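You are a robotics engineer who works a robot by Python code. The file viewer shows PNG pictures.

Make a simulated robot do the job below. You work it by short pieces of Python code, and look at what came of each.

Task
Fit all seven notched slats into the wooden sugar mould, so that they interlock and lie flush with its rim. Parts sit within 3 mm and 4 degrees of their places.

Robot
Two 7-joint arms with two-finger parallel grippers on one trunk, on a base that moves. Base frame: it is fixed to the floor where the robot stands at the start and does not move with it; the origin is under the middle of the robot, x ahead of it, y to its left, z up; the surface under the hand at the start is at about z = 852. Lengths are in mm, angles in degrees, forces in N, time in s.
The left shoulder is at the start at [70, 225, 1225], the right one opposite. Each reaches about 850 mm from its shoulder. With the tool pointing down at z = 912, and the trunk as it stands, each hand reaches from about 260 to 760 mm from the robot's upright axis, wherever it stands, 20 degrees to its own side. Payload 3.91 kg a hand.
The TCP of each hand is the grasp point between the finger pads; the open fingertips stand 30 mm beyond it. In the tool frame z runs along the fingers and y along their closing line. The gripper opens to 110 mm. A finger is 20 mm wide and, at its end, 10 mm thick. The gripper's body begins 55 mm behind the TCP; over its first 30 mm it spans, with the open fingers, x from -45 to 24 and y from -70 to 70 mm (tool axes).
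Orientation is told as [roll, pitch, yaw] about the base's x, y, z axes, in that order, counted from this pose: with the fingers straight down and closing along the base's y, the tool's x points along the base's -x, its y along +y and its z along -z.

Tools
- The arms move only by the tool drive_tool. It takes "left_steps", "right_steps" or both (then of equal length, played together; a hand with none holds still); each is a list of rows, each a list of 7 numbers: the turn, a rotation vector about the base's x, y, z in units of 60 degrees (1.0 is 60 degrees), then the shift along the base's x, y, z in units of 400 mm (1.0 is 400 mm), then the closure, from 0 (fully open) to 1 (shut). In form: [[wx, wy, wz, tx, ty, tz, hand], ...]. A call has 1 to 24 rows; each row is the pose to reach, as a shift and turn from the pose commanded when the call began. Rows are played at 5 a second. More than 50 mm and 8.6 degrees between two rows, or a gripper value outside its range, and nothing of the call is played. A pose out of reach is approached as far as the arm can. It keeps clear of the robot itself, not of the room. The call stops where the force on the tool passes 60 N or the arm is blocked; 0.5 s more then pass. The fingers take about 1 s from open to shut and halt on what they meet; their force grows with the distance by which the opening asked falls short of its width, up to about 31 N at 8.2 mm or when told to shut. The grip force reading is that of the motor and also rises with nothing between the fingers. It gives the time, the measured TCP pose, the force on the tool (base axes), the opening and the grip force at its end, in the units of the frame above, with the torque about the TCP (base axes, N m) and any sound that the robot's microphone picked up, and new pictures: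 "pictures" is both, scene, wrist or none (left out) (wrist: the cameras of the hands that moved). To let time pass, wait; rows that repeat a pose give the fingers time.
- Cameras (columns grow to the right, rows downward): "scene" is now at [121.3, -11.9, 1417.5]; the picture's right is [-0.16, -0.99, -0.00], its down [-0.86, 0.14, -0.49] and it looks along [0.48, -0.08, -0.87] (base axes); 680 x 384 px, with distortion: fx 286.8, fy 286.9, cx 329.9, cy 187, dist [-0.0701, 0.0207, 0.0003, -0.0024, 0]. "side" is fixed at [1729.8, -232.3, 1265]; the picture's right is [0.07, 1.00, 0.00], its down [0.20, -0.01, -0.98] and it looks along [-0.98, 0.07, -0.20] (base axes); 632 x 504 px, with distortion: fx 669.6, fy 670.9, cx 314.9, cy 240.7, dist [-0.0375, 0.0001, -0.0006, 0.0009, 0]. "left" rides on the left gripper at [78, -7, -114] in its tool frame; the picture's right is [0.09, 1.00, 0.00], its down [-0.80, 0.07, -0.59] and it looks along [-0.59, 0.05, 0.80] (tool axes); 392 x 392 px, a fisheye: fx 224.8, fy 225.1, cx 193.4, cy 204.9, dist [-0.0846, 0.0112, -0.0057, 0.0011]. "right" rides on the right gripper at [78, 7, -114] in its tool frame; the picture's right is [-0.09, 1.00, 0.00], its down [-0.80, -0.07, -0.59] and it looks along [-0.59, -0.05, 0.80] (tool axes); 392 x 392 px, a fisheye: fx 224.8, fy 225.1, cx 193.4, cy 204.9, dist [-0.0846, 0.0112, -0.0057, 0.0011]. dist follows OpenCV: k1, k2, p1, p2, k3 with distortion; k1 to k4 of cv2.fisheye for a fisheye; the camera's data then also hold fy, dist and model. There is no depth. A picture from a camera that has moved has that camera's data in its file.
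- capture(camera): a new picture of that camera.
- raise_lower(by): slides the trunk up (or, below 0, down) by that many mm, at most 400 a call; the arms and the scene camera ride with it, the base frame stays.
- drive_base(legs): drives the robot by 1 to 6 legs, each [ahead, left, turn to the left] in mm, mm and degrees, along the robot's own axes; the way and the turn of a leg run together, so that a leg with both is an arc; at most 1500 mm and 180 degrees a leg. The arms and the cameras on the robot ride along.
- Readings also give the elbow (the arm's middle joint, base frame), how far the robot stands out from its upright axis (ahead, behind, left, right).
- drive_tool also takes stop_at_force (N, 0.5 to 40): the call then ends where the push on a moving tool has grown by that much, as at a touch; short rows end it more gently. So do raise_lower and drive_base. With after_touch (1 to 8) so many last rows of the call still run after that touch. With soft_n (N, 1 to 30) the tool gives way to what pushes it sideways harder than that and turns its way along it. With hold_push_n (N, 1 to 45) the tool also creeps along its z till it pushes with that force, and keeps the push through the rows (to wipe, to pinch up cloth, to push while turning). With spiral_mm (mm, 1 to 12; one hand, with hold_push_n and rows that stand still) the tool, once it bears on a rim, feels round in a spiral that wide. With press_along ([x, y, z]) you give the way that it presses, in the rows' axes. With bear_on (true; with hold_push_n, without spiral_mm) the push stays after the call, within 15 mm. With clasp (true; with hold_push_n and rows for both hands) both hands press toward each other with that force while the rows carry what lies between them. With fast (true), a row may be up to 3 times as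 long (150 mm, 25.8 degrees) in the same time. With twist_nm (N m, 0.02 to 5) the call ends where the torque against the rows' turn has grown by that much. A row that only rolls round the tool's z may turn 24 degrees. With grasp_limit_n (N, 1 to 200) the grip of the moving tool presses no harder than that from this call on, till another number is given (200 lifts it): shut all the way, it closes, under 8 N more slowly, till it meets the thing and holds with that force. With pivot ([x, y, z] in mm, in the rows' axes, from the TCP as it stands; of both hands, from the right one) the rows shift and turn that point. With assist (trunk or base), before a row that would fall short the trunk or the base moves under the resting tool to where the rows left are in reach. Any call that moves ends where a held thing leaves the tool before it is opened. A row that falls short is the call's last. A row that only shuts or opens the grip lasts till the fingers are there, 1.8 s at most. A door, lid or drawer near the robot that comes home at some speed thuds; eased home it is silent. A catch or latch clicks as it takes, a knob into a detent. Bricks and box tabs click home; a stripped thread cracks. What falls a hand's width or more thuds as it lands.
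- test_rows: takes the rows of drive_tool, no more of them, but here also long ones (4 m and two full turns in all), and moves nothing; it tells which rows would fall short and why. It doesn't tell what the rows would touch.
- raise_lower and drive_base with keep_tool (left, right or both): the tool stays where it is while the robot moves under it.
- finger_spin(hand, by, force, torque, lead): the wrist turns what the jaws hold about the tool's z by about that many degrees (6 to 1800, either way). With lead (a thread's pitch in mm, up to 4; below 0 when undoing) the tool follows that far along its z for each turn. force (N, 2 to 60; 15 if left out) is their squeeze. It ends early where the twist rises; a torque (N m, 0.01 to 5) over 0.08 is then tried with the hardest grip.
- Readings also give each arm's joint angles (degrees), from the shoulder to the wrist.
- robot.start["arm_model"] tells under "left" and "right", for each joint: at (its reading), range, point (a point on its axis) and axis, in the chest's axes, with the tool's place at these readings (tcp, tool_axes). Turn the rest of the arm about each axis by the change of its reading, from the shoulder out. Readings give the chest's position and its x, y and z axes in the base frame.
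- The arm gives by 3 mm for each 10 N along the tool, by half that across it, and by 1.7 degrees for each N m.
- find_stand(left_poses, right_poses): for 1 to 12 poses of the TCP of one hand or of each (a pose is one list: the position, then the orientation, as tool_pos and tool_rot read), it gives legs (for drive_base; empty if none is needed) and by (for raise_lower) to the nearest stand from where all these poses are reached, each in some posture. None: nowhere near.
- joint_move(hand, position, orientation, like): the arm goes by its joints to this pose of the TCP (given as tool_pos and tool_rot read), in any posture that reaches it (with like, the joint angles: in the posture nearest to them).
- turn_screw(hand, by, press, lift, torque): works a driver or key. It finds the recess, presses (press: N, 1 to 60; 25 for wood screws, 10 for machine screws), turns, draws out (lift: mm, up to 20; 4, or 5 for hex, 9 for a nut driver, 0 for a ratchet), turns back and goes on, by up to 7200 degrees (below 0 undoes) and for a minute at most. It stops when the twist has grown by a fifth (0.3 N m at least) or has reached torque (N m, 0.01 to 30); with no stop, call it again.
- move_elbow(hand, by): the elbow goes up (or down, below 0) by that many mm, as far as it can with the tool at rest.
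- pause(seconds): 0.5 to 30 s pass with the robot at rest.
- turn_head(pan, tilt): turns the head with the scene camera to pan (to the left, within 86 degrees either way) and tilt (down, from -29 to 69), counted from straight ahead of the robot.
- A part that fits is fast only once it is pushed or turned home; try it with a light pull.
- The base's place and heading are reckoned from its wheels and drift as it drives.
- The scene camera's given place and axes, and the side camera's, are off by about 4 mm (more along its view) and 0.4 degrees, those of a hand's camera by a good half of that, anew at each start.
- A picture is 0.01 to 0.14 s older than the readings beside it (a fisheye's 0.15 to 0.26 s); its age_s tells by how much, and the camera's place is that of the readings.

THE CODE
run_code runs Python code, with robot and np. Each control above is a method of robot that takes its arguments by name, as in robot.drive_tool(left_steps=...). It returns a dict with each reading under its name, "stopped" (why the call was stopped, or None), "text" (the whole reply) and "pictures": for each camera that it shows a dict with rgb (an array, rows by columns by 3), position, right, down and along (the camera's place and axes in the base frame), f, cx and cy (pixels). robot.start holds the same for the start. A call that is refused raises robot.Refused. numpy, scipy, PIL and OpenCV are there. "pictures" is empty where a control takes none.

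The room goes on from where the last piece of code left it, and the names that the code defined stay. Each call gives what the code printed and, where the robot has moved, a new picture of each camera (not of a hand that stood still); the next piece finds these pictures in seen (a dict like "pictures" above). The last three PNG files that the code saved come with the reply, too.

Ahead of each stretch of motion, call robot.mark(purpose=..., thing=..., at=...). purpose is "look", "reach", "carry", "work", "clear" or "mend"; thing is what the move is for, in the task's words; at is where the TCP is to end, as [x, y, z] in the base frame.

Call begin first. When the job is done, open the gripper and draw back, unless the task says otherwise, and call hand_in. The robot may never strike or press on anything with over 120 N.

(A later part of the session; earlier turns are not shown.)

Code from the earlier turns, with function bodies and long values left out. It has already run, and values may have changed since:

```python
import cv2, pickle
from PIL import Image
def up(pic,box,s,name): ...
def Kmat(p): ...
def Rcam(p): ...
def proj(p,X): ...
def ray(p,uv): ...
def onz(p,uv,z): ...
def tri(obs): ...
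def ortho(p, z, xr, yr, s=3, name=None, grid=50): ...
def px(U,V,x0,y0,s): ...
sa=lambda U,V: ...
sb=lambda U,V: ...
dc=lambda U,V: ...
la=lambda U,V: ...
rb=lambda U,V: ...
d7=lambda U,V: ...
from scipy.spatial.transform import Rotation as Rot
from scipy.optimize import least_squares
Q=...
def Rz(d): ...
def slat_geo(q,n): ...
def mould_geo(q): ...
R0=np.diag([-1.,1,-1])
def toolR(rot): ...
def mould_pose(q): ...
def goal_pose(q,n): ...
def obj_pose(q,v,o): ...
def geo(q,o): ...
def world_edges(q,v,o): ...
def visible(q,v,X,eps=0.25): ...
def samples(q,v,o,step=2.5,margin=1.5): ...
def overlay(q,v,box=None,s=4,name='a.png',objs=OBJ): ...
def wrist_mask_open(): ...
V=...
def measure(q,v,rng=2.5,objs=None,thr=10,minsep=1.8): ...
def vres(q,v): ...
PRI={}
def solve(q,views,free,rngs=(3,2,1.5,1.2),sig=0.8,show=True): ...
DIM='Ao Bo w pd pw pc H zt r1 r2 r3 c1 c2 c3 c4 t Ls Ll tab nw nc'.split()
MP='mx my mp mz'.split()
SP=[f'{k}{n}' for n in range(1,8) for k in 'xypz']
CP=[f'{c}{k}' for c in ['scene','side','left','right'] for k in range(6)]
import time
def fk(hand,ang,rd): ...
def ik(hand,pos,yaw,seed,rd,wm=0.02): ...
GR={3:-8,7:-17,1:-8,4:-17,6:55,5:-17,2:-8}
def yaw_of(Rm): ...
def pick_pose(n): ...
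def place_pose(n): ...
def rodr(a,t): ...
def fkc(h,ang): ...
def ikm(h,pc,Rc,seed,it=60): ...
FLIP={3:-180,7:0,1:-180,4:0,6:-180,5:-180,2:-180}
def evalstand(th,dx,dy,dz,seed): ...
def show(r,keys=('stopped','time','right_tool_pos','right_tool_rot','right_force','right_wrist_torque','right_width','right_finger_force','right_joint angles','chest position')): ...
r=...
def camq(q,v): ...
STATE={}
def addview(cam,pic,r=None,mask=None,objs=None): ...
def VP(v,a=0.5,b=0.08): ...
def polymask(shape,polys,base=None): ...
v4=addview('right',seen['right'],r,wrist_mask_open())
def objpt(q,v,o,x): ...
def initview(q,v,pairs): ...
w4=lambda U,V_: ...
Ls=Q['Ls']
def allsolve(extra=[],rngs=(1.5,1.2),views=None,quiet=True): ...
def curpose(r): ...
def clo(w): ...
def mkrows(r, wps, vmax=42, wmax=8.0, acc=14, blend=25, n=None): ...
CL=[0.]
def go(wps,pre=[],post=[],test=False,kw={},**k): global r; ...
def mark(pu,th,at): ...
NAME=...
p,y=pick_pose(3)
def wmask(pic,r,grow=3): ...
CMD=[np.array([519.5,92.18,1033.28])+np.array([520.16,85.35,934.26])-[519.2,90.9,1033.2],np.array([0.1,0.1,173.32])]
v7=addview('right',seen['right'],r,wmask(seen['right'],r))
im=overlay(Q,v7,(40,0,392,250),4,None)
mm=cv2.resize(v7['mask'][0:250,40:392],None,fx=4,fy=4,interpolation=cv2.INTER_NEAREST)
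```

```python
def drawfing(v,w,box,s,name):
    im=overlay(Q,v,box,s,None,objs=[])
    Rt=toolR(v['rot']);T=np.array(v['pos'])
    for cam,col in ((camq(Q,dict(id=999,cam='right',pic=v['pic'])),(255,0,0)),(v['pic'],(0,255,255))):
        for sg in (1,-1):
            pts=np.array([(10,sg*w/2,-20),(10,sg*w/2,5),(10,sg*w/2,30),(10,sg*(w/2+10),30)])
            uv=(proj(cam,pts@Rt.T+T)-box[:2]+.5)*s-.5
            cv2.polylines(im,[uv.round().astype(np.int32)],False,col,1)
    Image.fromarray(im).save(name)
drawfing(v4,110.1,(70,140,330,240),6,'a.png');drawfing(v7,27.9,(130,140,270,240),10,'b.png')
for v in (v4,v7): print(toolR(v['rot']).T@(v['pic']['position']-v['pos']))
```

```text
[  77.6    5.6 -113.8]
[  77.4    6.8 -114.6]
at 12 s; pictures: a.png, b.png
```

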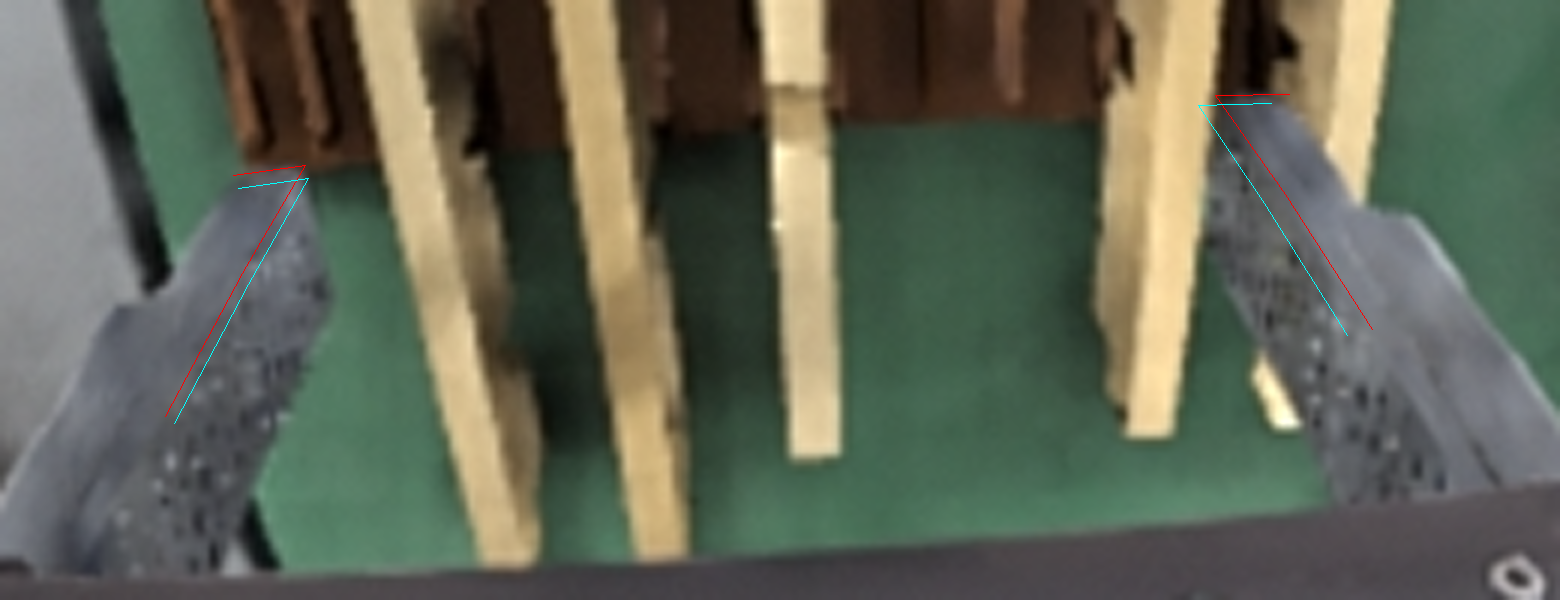

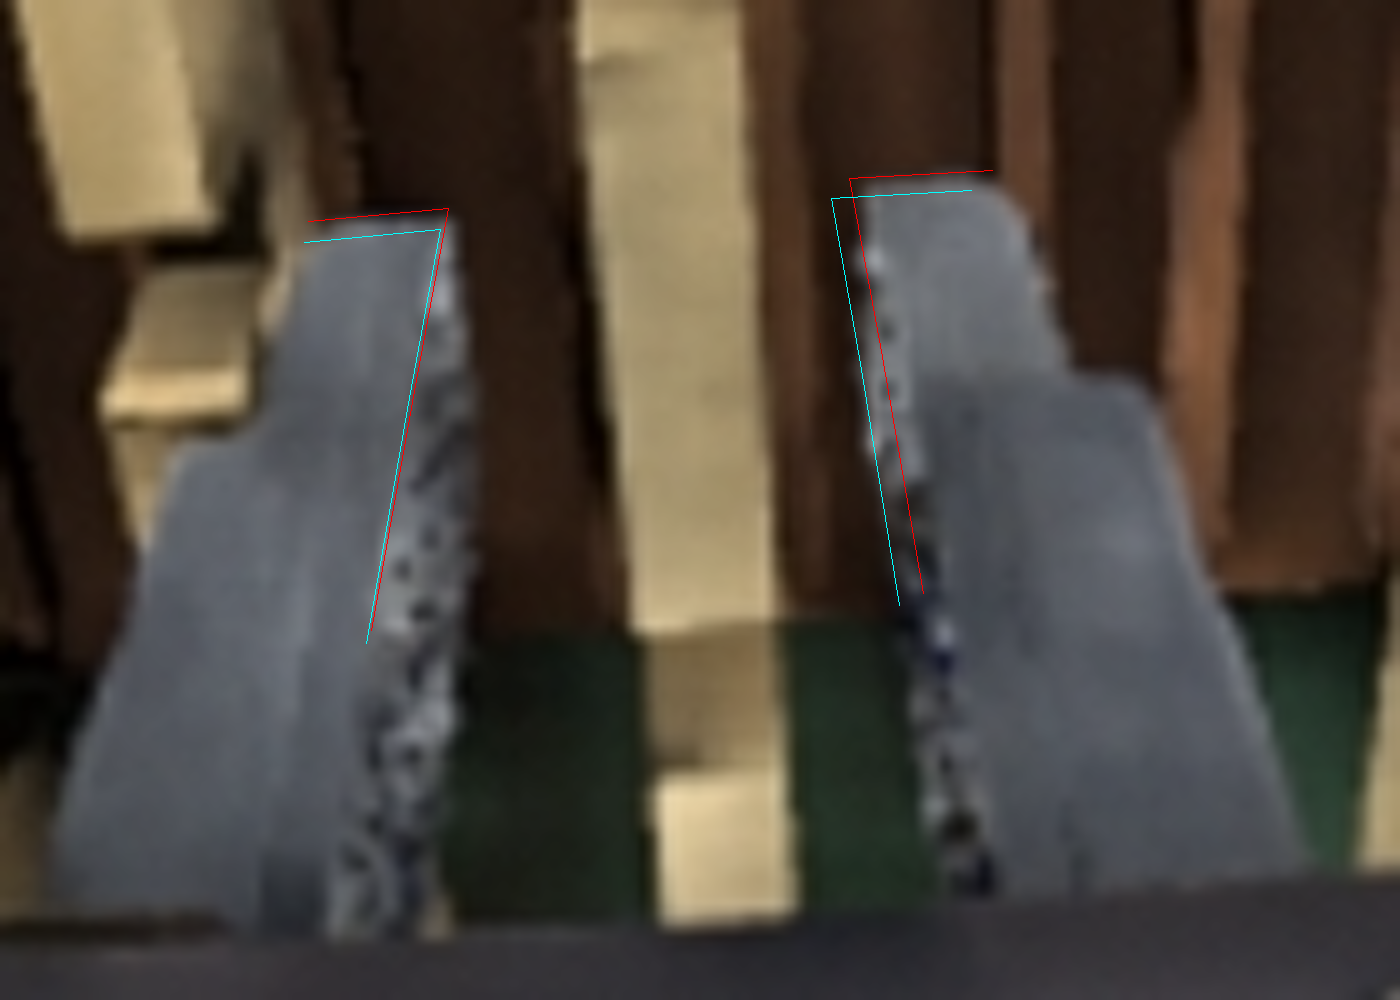

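```python
CT=np.array([77.9,6.9,-114.0]); _al=np.array([-0.5912,-0.0528,0.8048]); _al/=np.linalg.norm(_al); _ri=np.array([-0.0528,0.5912,0]); _ri/=np.linalg.norm(_ri); CR=np.array([_ri,np.cross(_al,_ri),_al])
def vtool(q,v):
    # hand frame (z up) as seen by vision, for a right-hand view
    q2=dict(q); q2.update({f'right{k}':0 for k in range(6)})
    c=camq(q2,v); Rt=np.array([c['right'],c['down'],c['along']]).T@CR
    return Rt@R0, c['position']-Rt@CT
_obj_pose=obj_pose
def obj_pose(q,v,o):
    if o!='m' and v['state'].get(o)=='held':
        Rt,T=vtool(q,v.get('hand',v))
        return Rt@Rot.from_euler('xyz',[q[f'hr{o}'],q[f'ht{o}'],q[f'hp{o}']],degrees=True).as_matrix(),T+Rt@[q[f'hx{o}'],q[f'hy{o}'],q[f'hz{o}']]
    return _obj_pose(q,v,o)
def eul(Rm):
    e=Rot.from_matrix(Rm).as_euler('xyz',degrees=True); e[2]%=360; return e
ACT=[None,None]
def setact(v):
    Rt,T=vtool(Q,v); ACT[0]=T; ACT[1]=eul(Rt); print('vision tool',T.round(2).tolist(),ACT[1].round(2).tolist(),' cmd',CMD[0].round(2).tolist(),CMD[1].round(2).tolist())
def curpose(r): return CMD[0].copy(),CMD[1].copy()
def go(wps,pre=[],post=[],test=False,kw={},**k):
    global r
    rows,Y=mkrows(r,wps,**k); rows=[[0,0,0,0,0,0,c] for c in pre]+rows+[rows[-1][:6]+[c] for c in post]
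    if test:
        t=robot.test_rows(right_steps=rows)['text']
        if 'every row' not in t: print(t); raise RuntimeError('reach')
    r=robot.drive_tool(right_steps=rows,**kw); CL[0]=rows[-1][6]; print(len(rows),'rows; aim',np.round(Y[-1,:6],2).tolist()); show(r)
    if r['stopped'] is None: CMD[0]=Y[-1,:3].copy(); CMD[1]=Y[-1,3:6].copy()
    else:
        CMD[0]=np.array(r['right_tool_pos'],float); CMD[1]=np.array(r['right_tool_rot'],float); CMD[1][2]%=360
    return r
setact(v4);setact(v7)
p,y=pick_pose(3); print(p,y)
mark('reach',NAME[3],p)
go([(p+[0.4,-0.6,0],y-0.1,clo(28))],vmax=16,acc=8,post=[1.0],kw=dict(pictures='wrist'))
v8=addview('right',r['pictures']['right'],r,wmask(r['pictures']['right'],r),objs=['m',1,2,4,5])
if r['stopped'] is None and 8<r['right_width']<14:
    g,gy=place_pose(3)
    mark('carry',NAME[3],g)
    go([(p+[0,0,85],y,1),(g+[0,30,85],gy,1),(g+[0,0,56],gy,1)],vmax=42,acc=10,blend=22,test=True)
```

```text
vision tool [518.45, 92.74, 1033.09] [-0.12, -0.16, 174.32]  cmd [520.46, 86.63, 934.34] [0.1, 0.1, 173.32]
vision tool [520.08, 87.22, 934.65] [-0.1, -0.11, 173.6]  cmd [520.46, 86.63, 934.34] [0.1, 0.1, 173.32]
[519.7  85.7 892.3] 173.44648486370588
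5 rows; aim [520.14, 85.07, 892.26, 0.0, 0.0, 173.35]
{'stopped': None, 'time': 13.3, 'right_tool_pos': [520.2, 85.7, 891.6], 'right_tool_rot': [0.2, -0.2, 173.1], 'right_force': [-0.3, 0.0, 0.3], 'right_wrist_torque': [-0.02, -0.02, 0.01], 'right_width': 11.5, 'right_finger_force': 31.1, 'right_joint angles': [91.5, 30.1, -125.3, 87.2, -55.5, 2.9, 3.7], 'chest position': [5.7, 1.5, 1324.6]}
   ["right joints allow a turn about the tool's z of: [180.0, -180.0]"]
18 rows; aim [498.03, -413.21, 953.95, 0.0, 0.0, 173.49]
{'stopped': None, 'time': 17.9, 'right_tool_pos': [497.9, -413.8, 954.1], 'right_tool_rot': [0.0, -0.3, 173.7], 'right_force': [0.8, -0.7, -1.0], 'right_wrist_torque': [0.0, 0.02, 0.02], 'right_width': 11.5, 'right_finger_force': 31.5, 'right_joint angles': [80.7, 110.8, -104.7, 96.1, -66.3, 0.9, -69.3], 'chest position': [4.9, -1.0, 1326.0]}
   ["right joints allow a turn about the tool's z of: [250.0, -110.0]"]
at 18 s; pictures: scene, right, side
```

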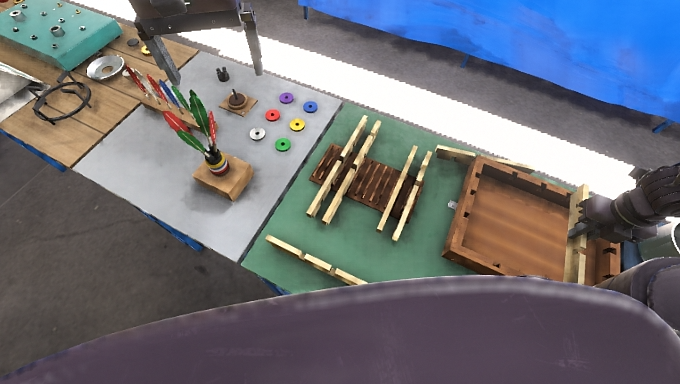

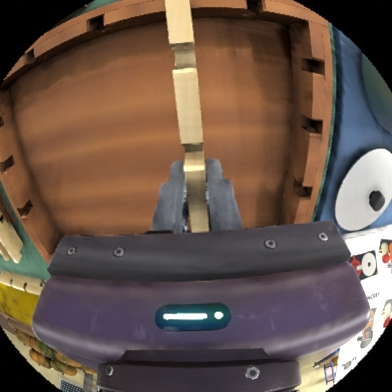

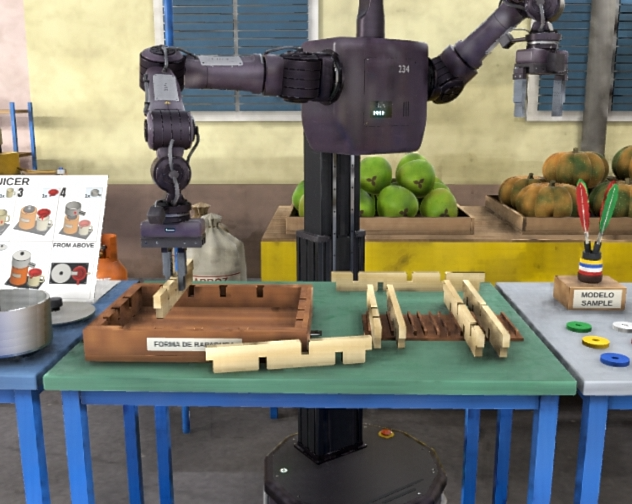

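```python
def armmask(cam,pic,r):
    h,w=pic['rgb'].shape[:2]; f=np.zeros((h,w),np.uint8); c=camq(Q,dict(id=999,cam=cam,pic=pic))
    Rt=toolR(r['right_tool_rot']); T=np.array(r['right_tool_pos']); ww=r['right_width']/2
    def hull(P3):
        P3=P3[((P3-c['position'])@c['along'])>60]
        if len(P3)>2:
            C=(P3-c['position'])@Rcam(c).T; P3=P3[np.hypot(C[:,0],C[:,1])/C[:,2]<2.2]
            if len(P3)>2: cv2.fillConvexPoly(f,cv2.convexHull(proj(c,P3).round().astype(np.int32)),1)
    bx=lambda xs,ys,zs:np.array([(x,y,z) for x in xs for y in ys for z in zs])@Rt.T+T
    for s in (1,-1): hull(bx((-11,11),(s*ww,s*(ww+14)),(-60,30)))
    hull(bx((-47,30),(-72,72),(-110,-52))); hull(bx((-60,100),(-55,55),(-260,-100)))
    pts=fk('right',r['right_joint angles'],r)[2]; cube=np.array([(x,y,z) for x in(-1,1) for y in(-1,1) for z in(-1,1)])*55.
    for a,b in ((1,3),(3,4),(4,5)):
        for t in np.linspace(0,1,8): hull(pts[a]+(pts[b]-pts[a])*t+cube)
    m=(cv2.dilate(f,np.ones((5,5),np.uint8))==0).astype(np.uint8)
    if cam=='scene': m=polymask(None,[[(680,245),(620,255),(575,275),(400,272),(250,290),(250,384),(680,384)]],m)
    return m
def HP(n): return [f'h{k}{n}' for k in 'xyzrtp']
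def hold_init(n,hx=None):
    hp=-FLIP[n]; STATE[n]='held'
    Q.update({f'hx{n}':-GR[n]*np.cos(np.radians(hp)),f'hy{n}':0.,f'hz{n}':-3.,f'hr{n}':0.,f'ht{n}':0.,f'hp{n}':float(hp)})
    PRI.update({f'hx{n}':(Q[f'hx{n}'],1.5),f'hy{n}':(0,.3),f'hz{n}':(-3,1.5),f'hr{n}':(0,.15),f'ht{n}':(0,.7),f'hp{n}':(hp,.1)})
def snap(pics=None):
    pics=pics or seen
    v=addview('right',pics['right'],r,wmask(pics['right'],r)); out=[v]
    for c in ('scene','side'):
        u=addview(c,pics[c],r,armmask(c,pics[c],r)); u['hand']=v; out.append(u)
    return out
def relerr(n,v):
    Rs,Ts=obj_pose(Q,v,n); Rg,Tg=goal_pose(Q,n)
    e=Rg.T@(Ts-Tg); a=Rot.from_matrix(Rg.T@Rs).as_euler('xyz',degrees=True)
    print('slat',n,'vs place: along,across,up',e.round(2).tolist(),'roll,pitch,yaw',a.round(2).tolist()); return e,a
# per-view terms of a hand view also move the held slat in the other views
def solve(q,views,free,rngs=(3,2,1.5,1.2),sig=0.8,show=True):
    for rng in rngs:
        for v in views: measure(q,v,rng if v['cam']=='right' else min(rng,2.))
        r0=[vres(q,v) for v in views]; J=[]
        for k in free:
            q2=dict(q); q2[k]=q.get(k,0)+1e-3; col=[]
            for v,r_ in zip(views,r0):
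                mine=k.startswith(f"v{v['id']}_") or ('hand' in v and k.startswith(f"v{v['hand']['id']}_"))
                skip=(k[0]=='v' and '_' in k and not mine) or (k[:-1] in('scene','side','left','right') and k[:-1]!=v['cam'])
                col.append(np.zeros_like(r_) if skip else (vres(q2,v)-r_)/1e-3)
            J.append(np.concatenate(col))
        J=np.array(J).T; rr=np.concatenate(r0); wv=np.concatenate([np.full(len(x),v.get('w',1.)) for v,x in zip(views,r0)])
        pw=np.array([1/PRI[k][1] if k in PRI else 1/20 for k in free]); pr=np.array([q.get(k,0)-PRI[k][0] if k in PRI else 0 for k in free])
        dx=np.zeros(len(free))
        for it in range(8):
            e=rr+J@dx; W=wv/np.sqrt(1+(e/(0.3*rng if it>1 else rng))**2)/sig
            A=(J*W[:,None]).T@(J*W[:,None])+np.diag(pw**2)
            dx=-np.linalg.solve(A,(J*W[:,None]).T@(rr*W)+pw**2*pr)
        for k,d in zip(free,dx): q[k]=q.get(k,0)+d
    sd=np.sqrt(np.diag(np.linalg.inv(A)))
    if show:
        print(' '.join(f'{k}={q[k]:.2f}({s:.2f})' for k,s in zip(free,sd)))
        print([(v['id'],v['cam'],len(x),round(float(np.median(np.abs(vres(q,v)))),2)) for v,x in zip(views,r0) if len(x)])
hold_init(3)
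vs=snap(); v9=vs[0]
solve(Q,vs,VP(vs[0],1,.2)+VP(vs[1])+HP(3),rngs=(5,3,2,1.5,1.2)); relerr(3,v9)
t0=time.time()
solve(Q,[v8],VP(v8,1,.2),rngs=(4,3,2))
allsolve(HP(3)+['mrx','mry']); relerr(3,v9); setact(v9); print(time.time()-t0)
overlay(Q,v9,(0,0,392,270),4,'a.png');overlay(Q,vs[1],(430,130,660,300),6,'b.png');overlay(Q,vs[2],(70,240,330,380),6,'c.png');
```

```text
v9_0=1.65(0.31) v9_1=-0.61(0.32) v9_2=-0.21(0.16) v9_3=-0.00(0.08) v9_4=-0.09(0.05) v9_5=0.16(0.05) v10_0=0.14(0.41) v10_1=0.08(0.43) v10_2=0.09(0.33) v10_3=-0.02(0.04) v10_4=0.03(0.03) v10_5=0.02(0.03) hx3=-0.03(0.12) hy3=0.82(0.09) hz3=-4.27(0.35) hr3=-0.01(0.14) ht3=0.04(0.27) hp3=179.95(0.07)
[(9, 'right', 737, 0.12), (10, 'scene', 959, 0.09), (11, 'side', 1241, 0.14)]
slat 3 vs place: along,across,up [-1.55, -1.24, 54.56] roll,pitch,yaw [0.03, 0.3, 0.04]
v8_0=0.74(0.14) v8_1=0.40(0.14) v8_2=-0.02(0.09) v8_3=0.05(0.06) v8_4=-0.12(0.04) v8_5=0.06(0.03)
[(8, 'right', 1001, 0.18)]
mx=505.31 my=-348.88 mp=-6.47 mz=895.71 Ao=148.52 Bo=188.14 w=22.04 pd=13.01 pw=12.81 pc=1.37 H=43.61 zt=840.59 r1=-45.57 r2=24.17 r3=81.18 c1=80.37 c2=3.65 c3=-62.93 c4=-120.42 t=12.22 Ls=136.65 Ll=176.08 tab=10.97 nw=13.30 nc=1.02 x1=505.42 y1=-38.43 p1=-6.53 z1=890.05 x2=510.03 y2=3.18 p2=-6.56 z2=890.10 x3=519.86 y3=86.48 p3=-6.56 z3=890.10 x4=524.70 y4=128.20 p4=173.46 z4=889.69 x5=529.20 y5=169.72 p5=-6.50 z5=889.88 x6=683.87 y6=-207.78 p6=95.14 z6=883.91 x7=251.25 y7=85.65 p7=84.20 z7=884.48 right0=-1.31 right1=0.72 right2=3.60 right3=-0.14 right4=-0.05 right5=-0.19 hx3=0.03 hy3=0.28 hz3=-3.52 hr3=0.01 ht3=-0.25 hp3=179.97 mrx=0.03 mry=-0.00
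[(0, 1566, 0.12), (1, 1292, 0.12), (2, 1110, 0.16), (3, 1079, 0.13), (4, 1189, 0.13), (5, 972, 0.09), (6, 642, 0.2), (7, 1223, 0.14), (8, 946, 0.15), (9, 731, 0.12), (10, 961, 0.09), (11, 1246, 0.13)]
slat 3 vs place: along,across,up [-1.75, -1.36, 54.71] roll,pitch,yaw [0.01, -0.01, 0.13]
vision tool [496.4, -412.32, 953.91] [-0.04, -0.24, 173.69]  cmd [498.03, -413.21, 953.95] [0.0, 0.0, 173.49]
18.41037678718567
at 18 s; pictures: a.png, b.png, c.png
```

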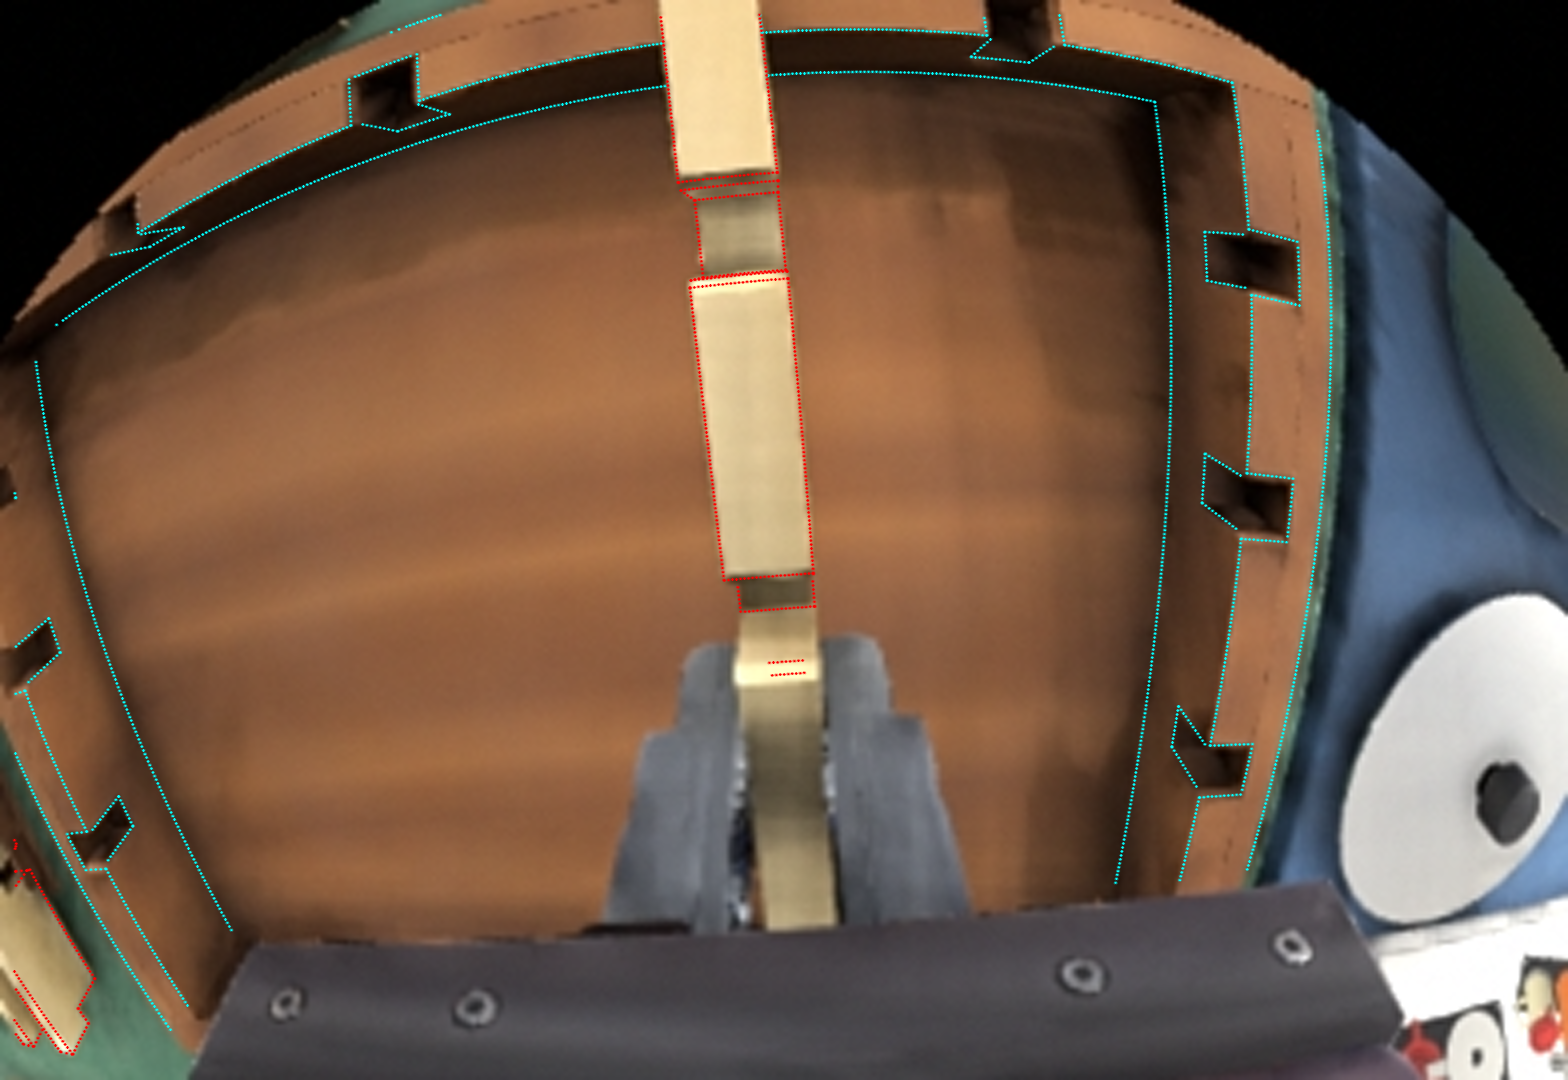

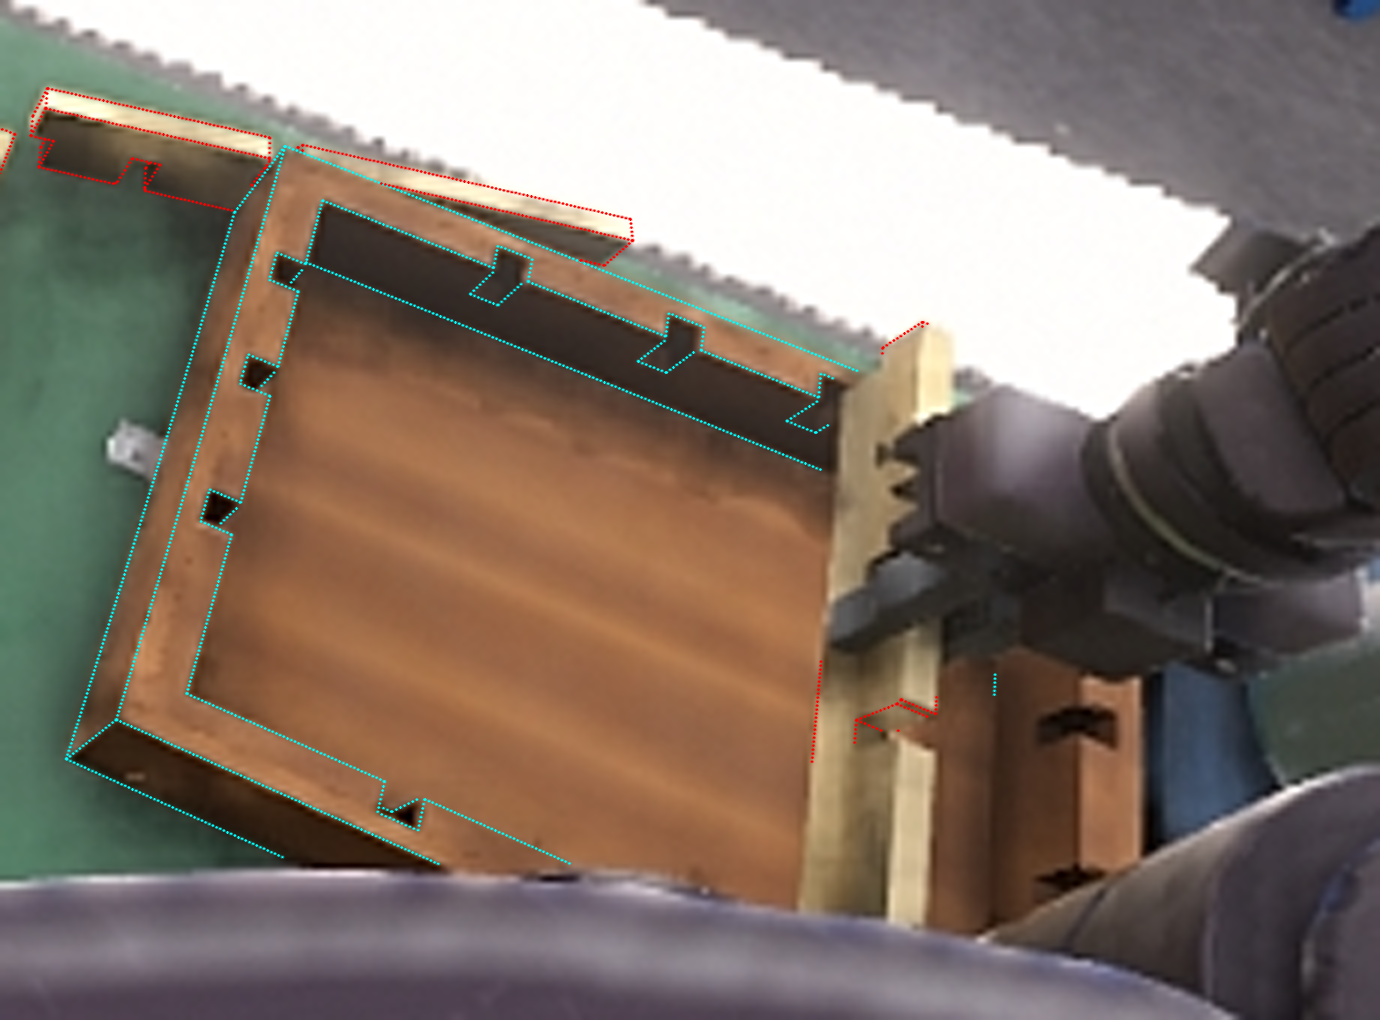

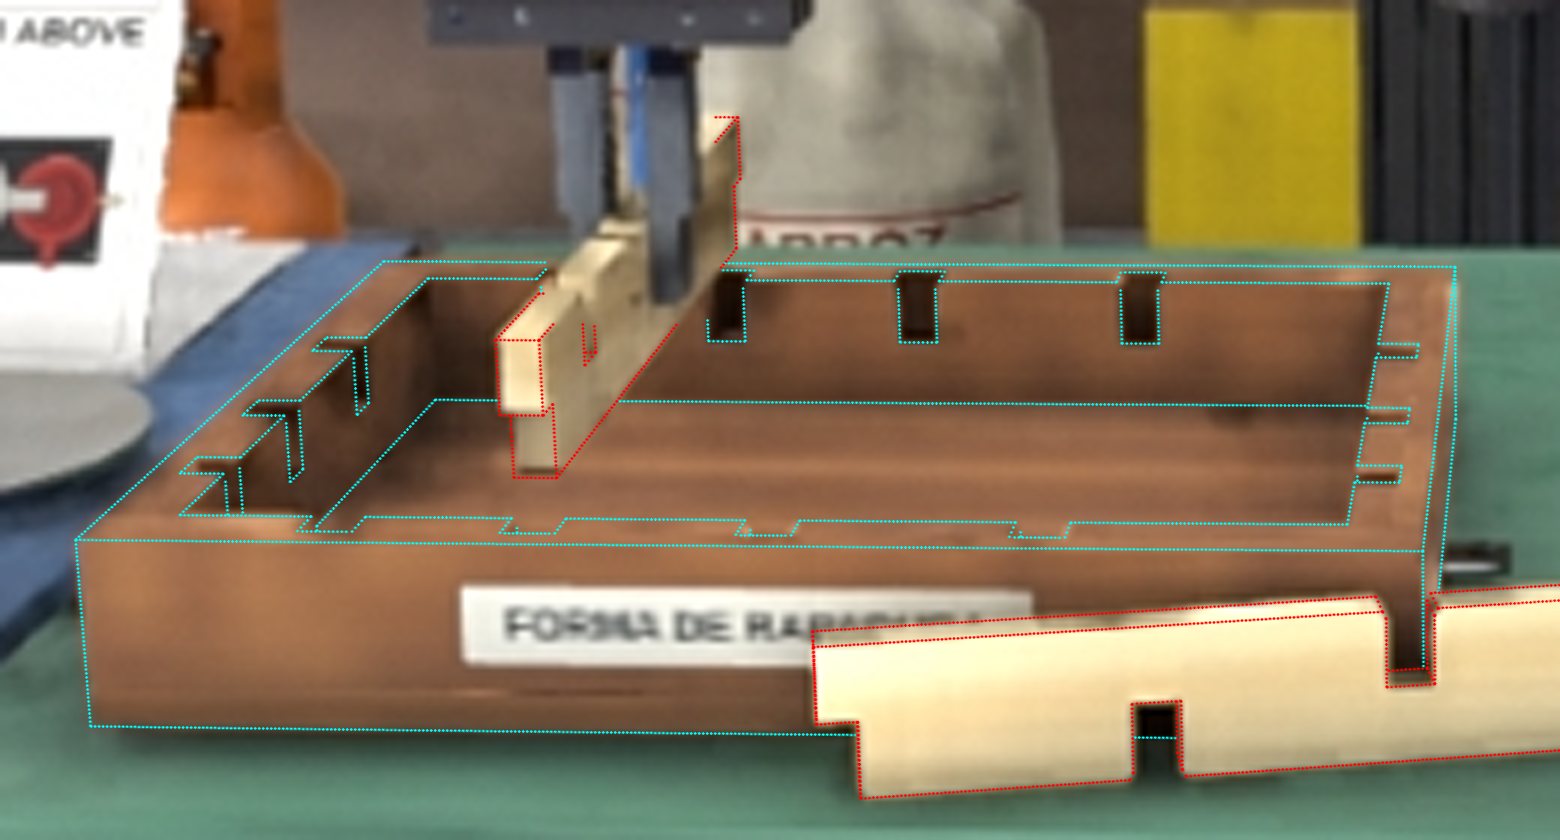

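```python
def corrected(n,v,up_,gain=1.0,tilt=True):
    # commanded pose that puts the held slat up_ mm over its place
    Rs,Ts=obj_pose(Q,v,n); Rg,Tg=goal_pose(Q,n); Rt,T=vtool(Q,v)
    dR=Rg@Rs.T
    if not tilt: dR=Rz(yaw_of(dR))
    Tn=Tg+[0,0,up_]+dR@(T-Ts); d=Tn-T; d[:2]*=gain
    dR=Rot.from_rotvec(Rot.from_matrix(dR).as_rotvec()*gain).as_matrix()
    return CMD[0]+d, eul(dR@Rot.from_euler('xyz',CMD[1],degrees=True).as_matrix())
a,e=corrected(3,v9,49); b,_=corrected(3,v9,26)
go([(a,e,1),(b,e,1)],vmax=4,acc=4,blend=1,kw=dict(stop_at_force=5,pictures='both'))
def remeasure(n,pics=None,rngs=(3,2,1.5,1.2),verbose=False):
    pics=dict(pics or {})
    for c in ('right','scene','side'):
        pics[c]=robot.capture(camera=c)['pictures'][c]
    vs=snap(pics)
    for k in HP(n): Q[k]=Q[k]
    solve(Q,vs,VP(vs[0],1,.15)+VP(vs[1])+HP(n),rngs=rngs,show=verbose)
    print(' '.join(f'{k}={Q[k]:.2f}' for k in HP(n)),[(len(vres(Q,v)),round(float(np.median(np.abs(vres(Q,v)))),2)) for v in vs])
    e,a=relerr(n,vs[0]); setact(vs[0]); return vs,e,a
vs,e,a=remeasure(3)
overlay(Q,vs[0],(0,0,392,270),4,'a.png');
```

```text
8 rows; aim [499.93, -412.03, 925.24, 0.01, -0.01, 173.36]
{'stopped': None, 'time': 20.0, 'right_tool_pos': [499.8, -412.2, 926.2], 'right_tool_rot': [0.0, -0.2, 173.6], 'right_force': [0.3, 0.2, -1.4], 'right_wrist_torque': [-0.02, 0.03, -0.05], 'right_width': 11.5, 'right_finger_force': 31.0, 'right_joint angles': [79.1, 107.7, -109.1, 93.8, -60.3, 1.4, -68.4], 'chest position': [5.0, -1.0, 1326.0]}
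   ["right joints allow a turn about the tool's z of: [250.0, -110.0]"]
hx3=-0.55 hy3=0.31 hz3=-2.87 hr3=-0.03 ht3=-0.01 hp3=179.97 [(665, 0.1), (958, 0.09), (1245, 0.14)]
slat 3 vs place: along,across,up [1.2, 1.42, 27.44] roll,pitch,yaw [0.13, 0.18, 0.09]
vision tool [499.06, -409.79, 925.99] [-0.19, -0.19, 173.66]  cmd [499.93, -412.03, 925.24] [0.01, -0.01, 173.36]
at 20 s; pictures: scene, right, side, a.png
```

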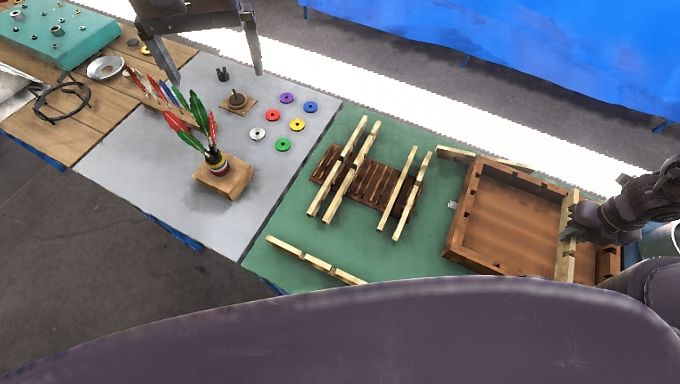

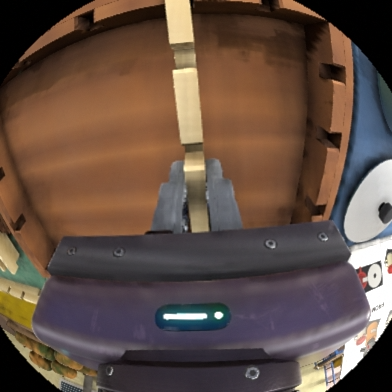

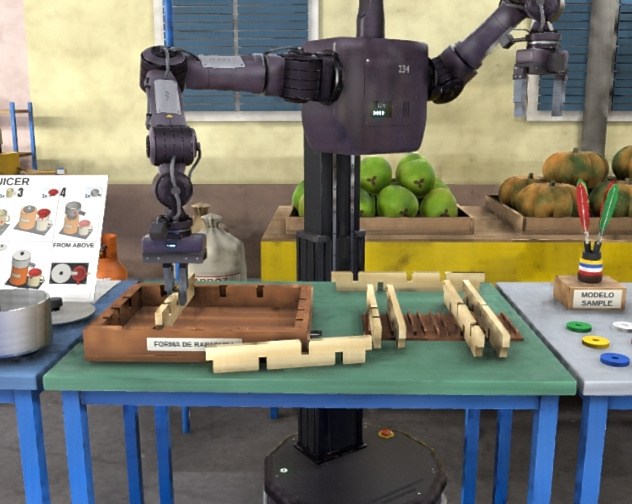

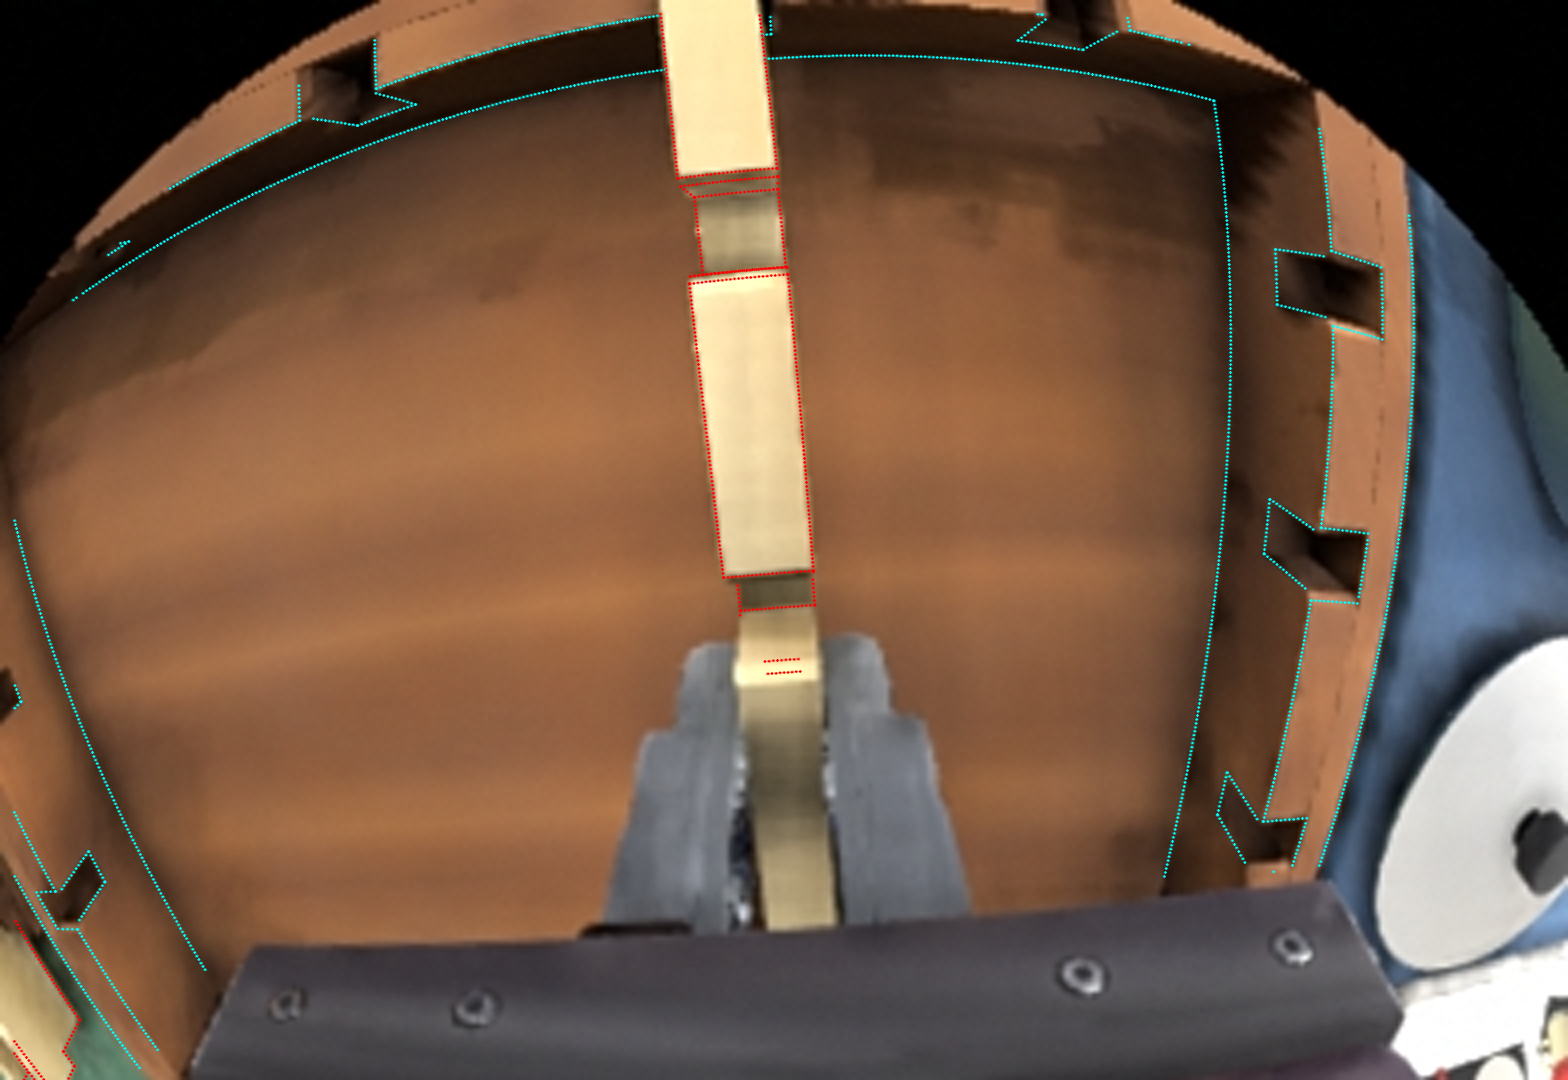

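```python
v12=vs[0]
print(v9['pic']['position'],v12['pic']['position'])
for v in (v9,v12):
    Rt=Rcam(v['pic']).T@CR; print((v['pic']['position']-Rt@CT).round(2).tolist(),eul(Rt@R0).round(2).tolist(),v['pos'],v['rot'])
a=cv2.resize(v12['pic']['rgb'][0:100,140:230],None,fx=10,fy=10,interpolation=cv2.INTER_CUBIC)
b=cv2.resize(v12['pic']['rgb'][110:210,160:230],None,fx=10,fy=10,interpolation=cv2.INTER_CUBIC)
Image.fromarray(((np.hstack([a,b])/255.)**0.7*255).astype(np.uint8)).save('a.png')
up(v8['pic'],(40,0,392,230),4,'b.png')
overlay(Q,vs[2],(130,265,230,340),14,'c.png');
```

```text
[ 573.3 -427.4 1067.6] [ 575.4 -427.2 1040. ]
[496.11, -411.91, 953.96] [-0.06, -0.26, 173.77] [497.9, -413.8, 954.1] [0.0, -0.3, 173.7]
[498.39, -411.71, 926.24] [-0.02, -0.17, 173.7] [499.8, -412.2, 926.2] [0.0, -0.2, 173.6]
at 20 s; pictures: a.png, b.png, c.png
```

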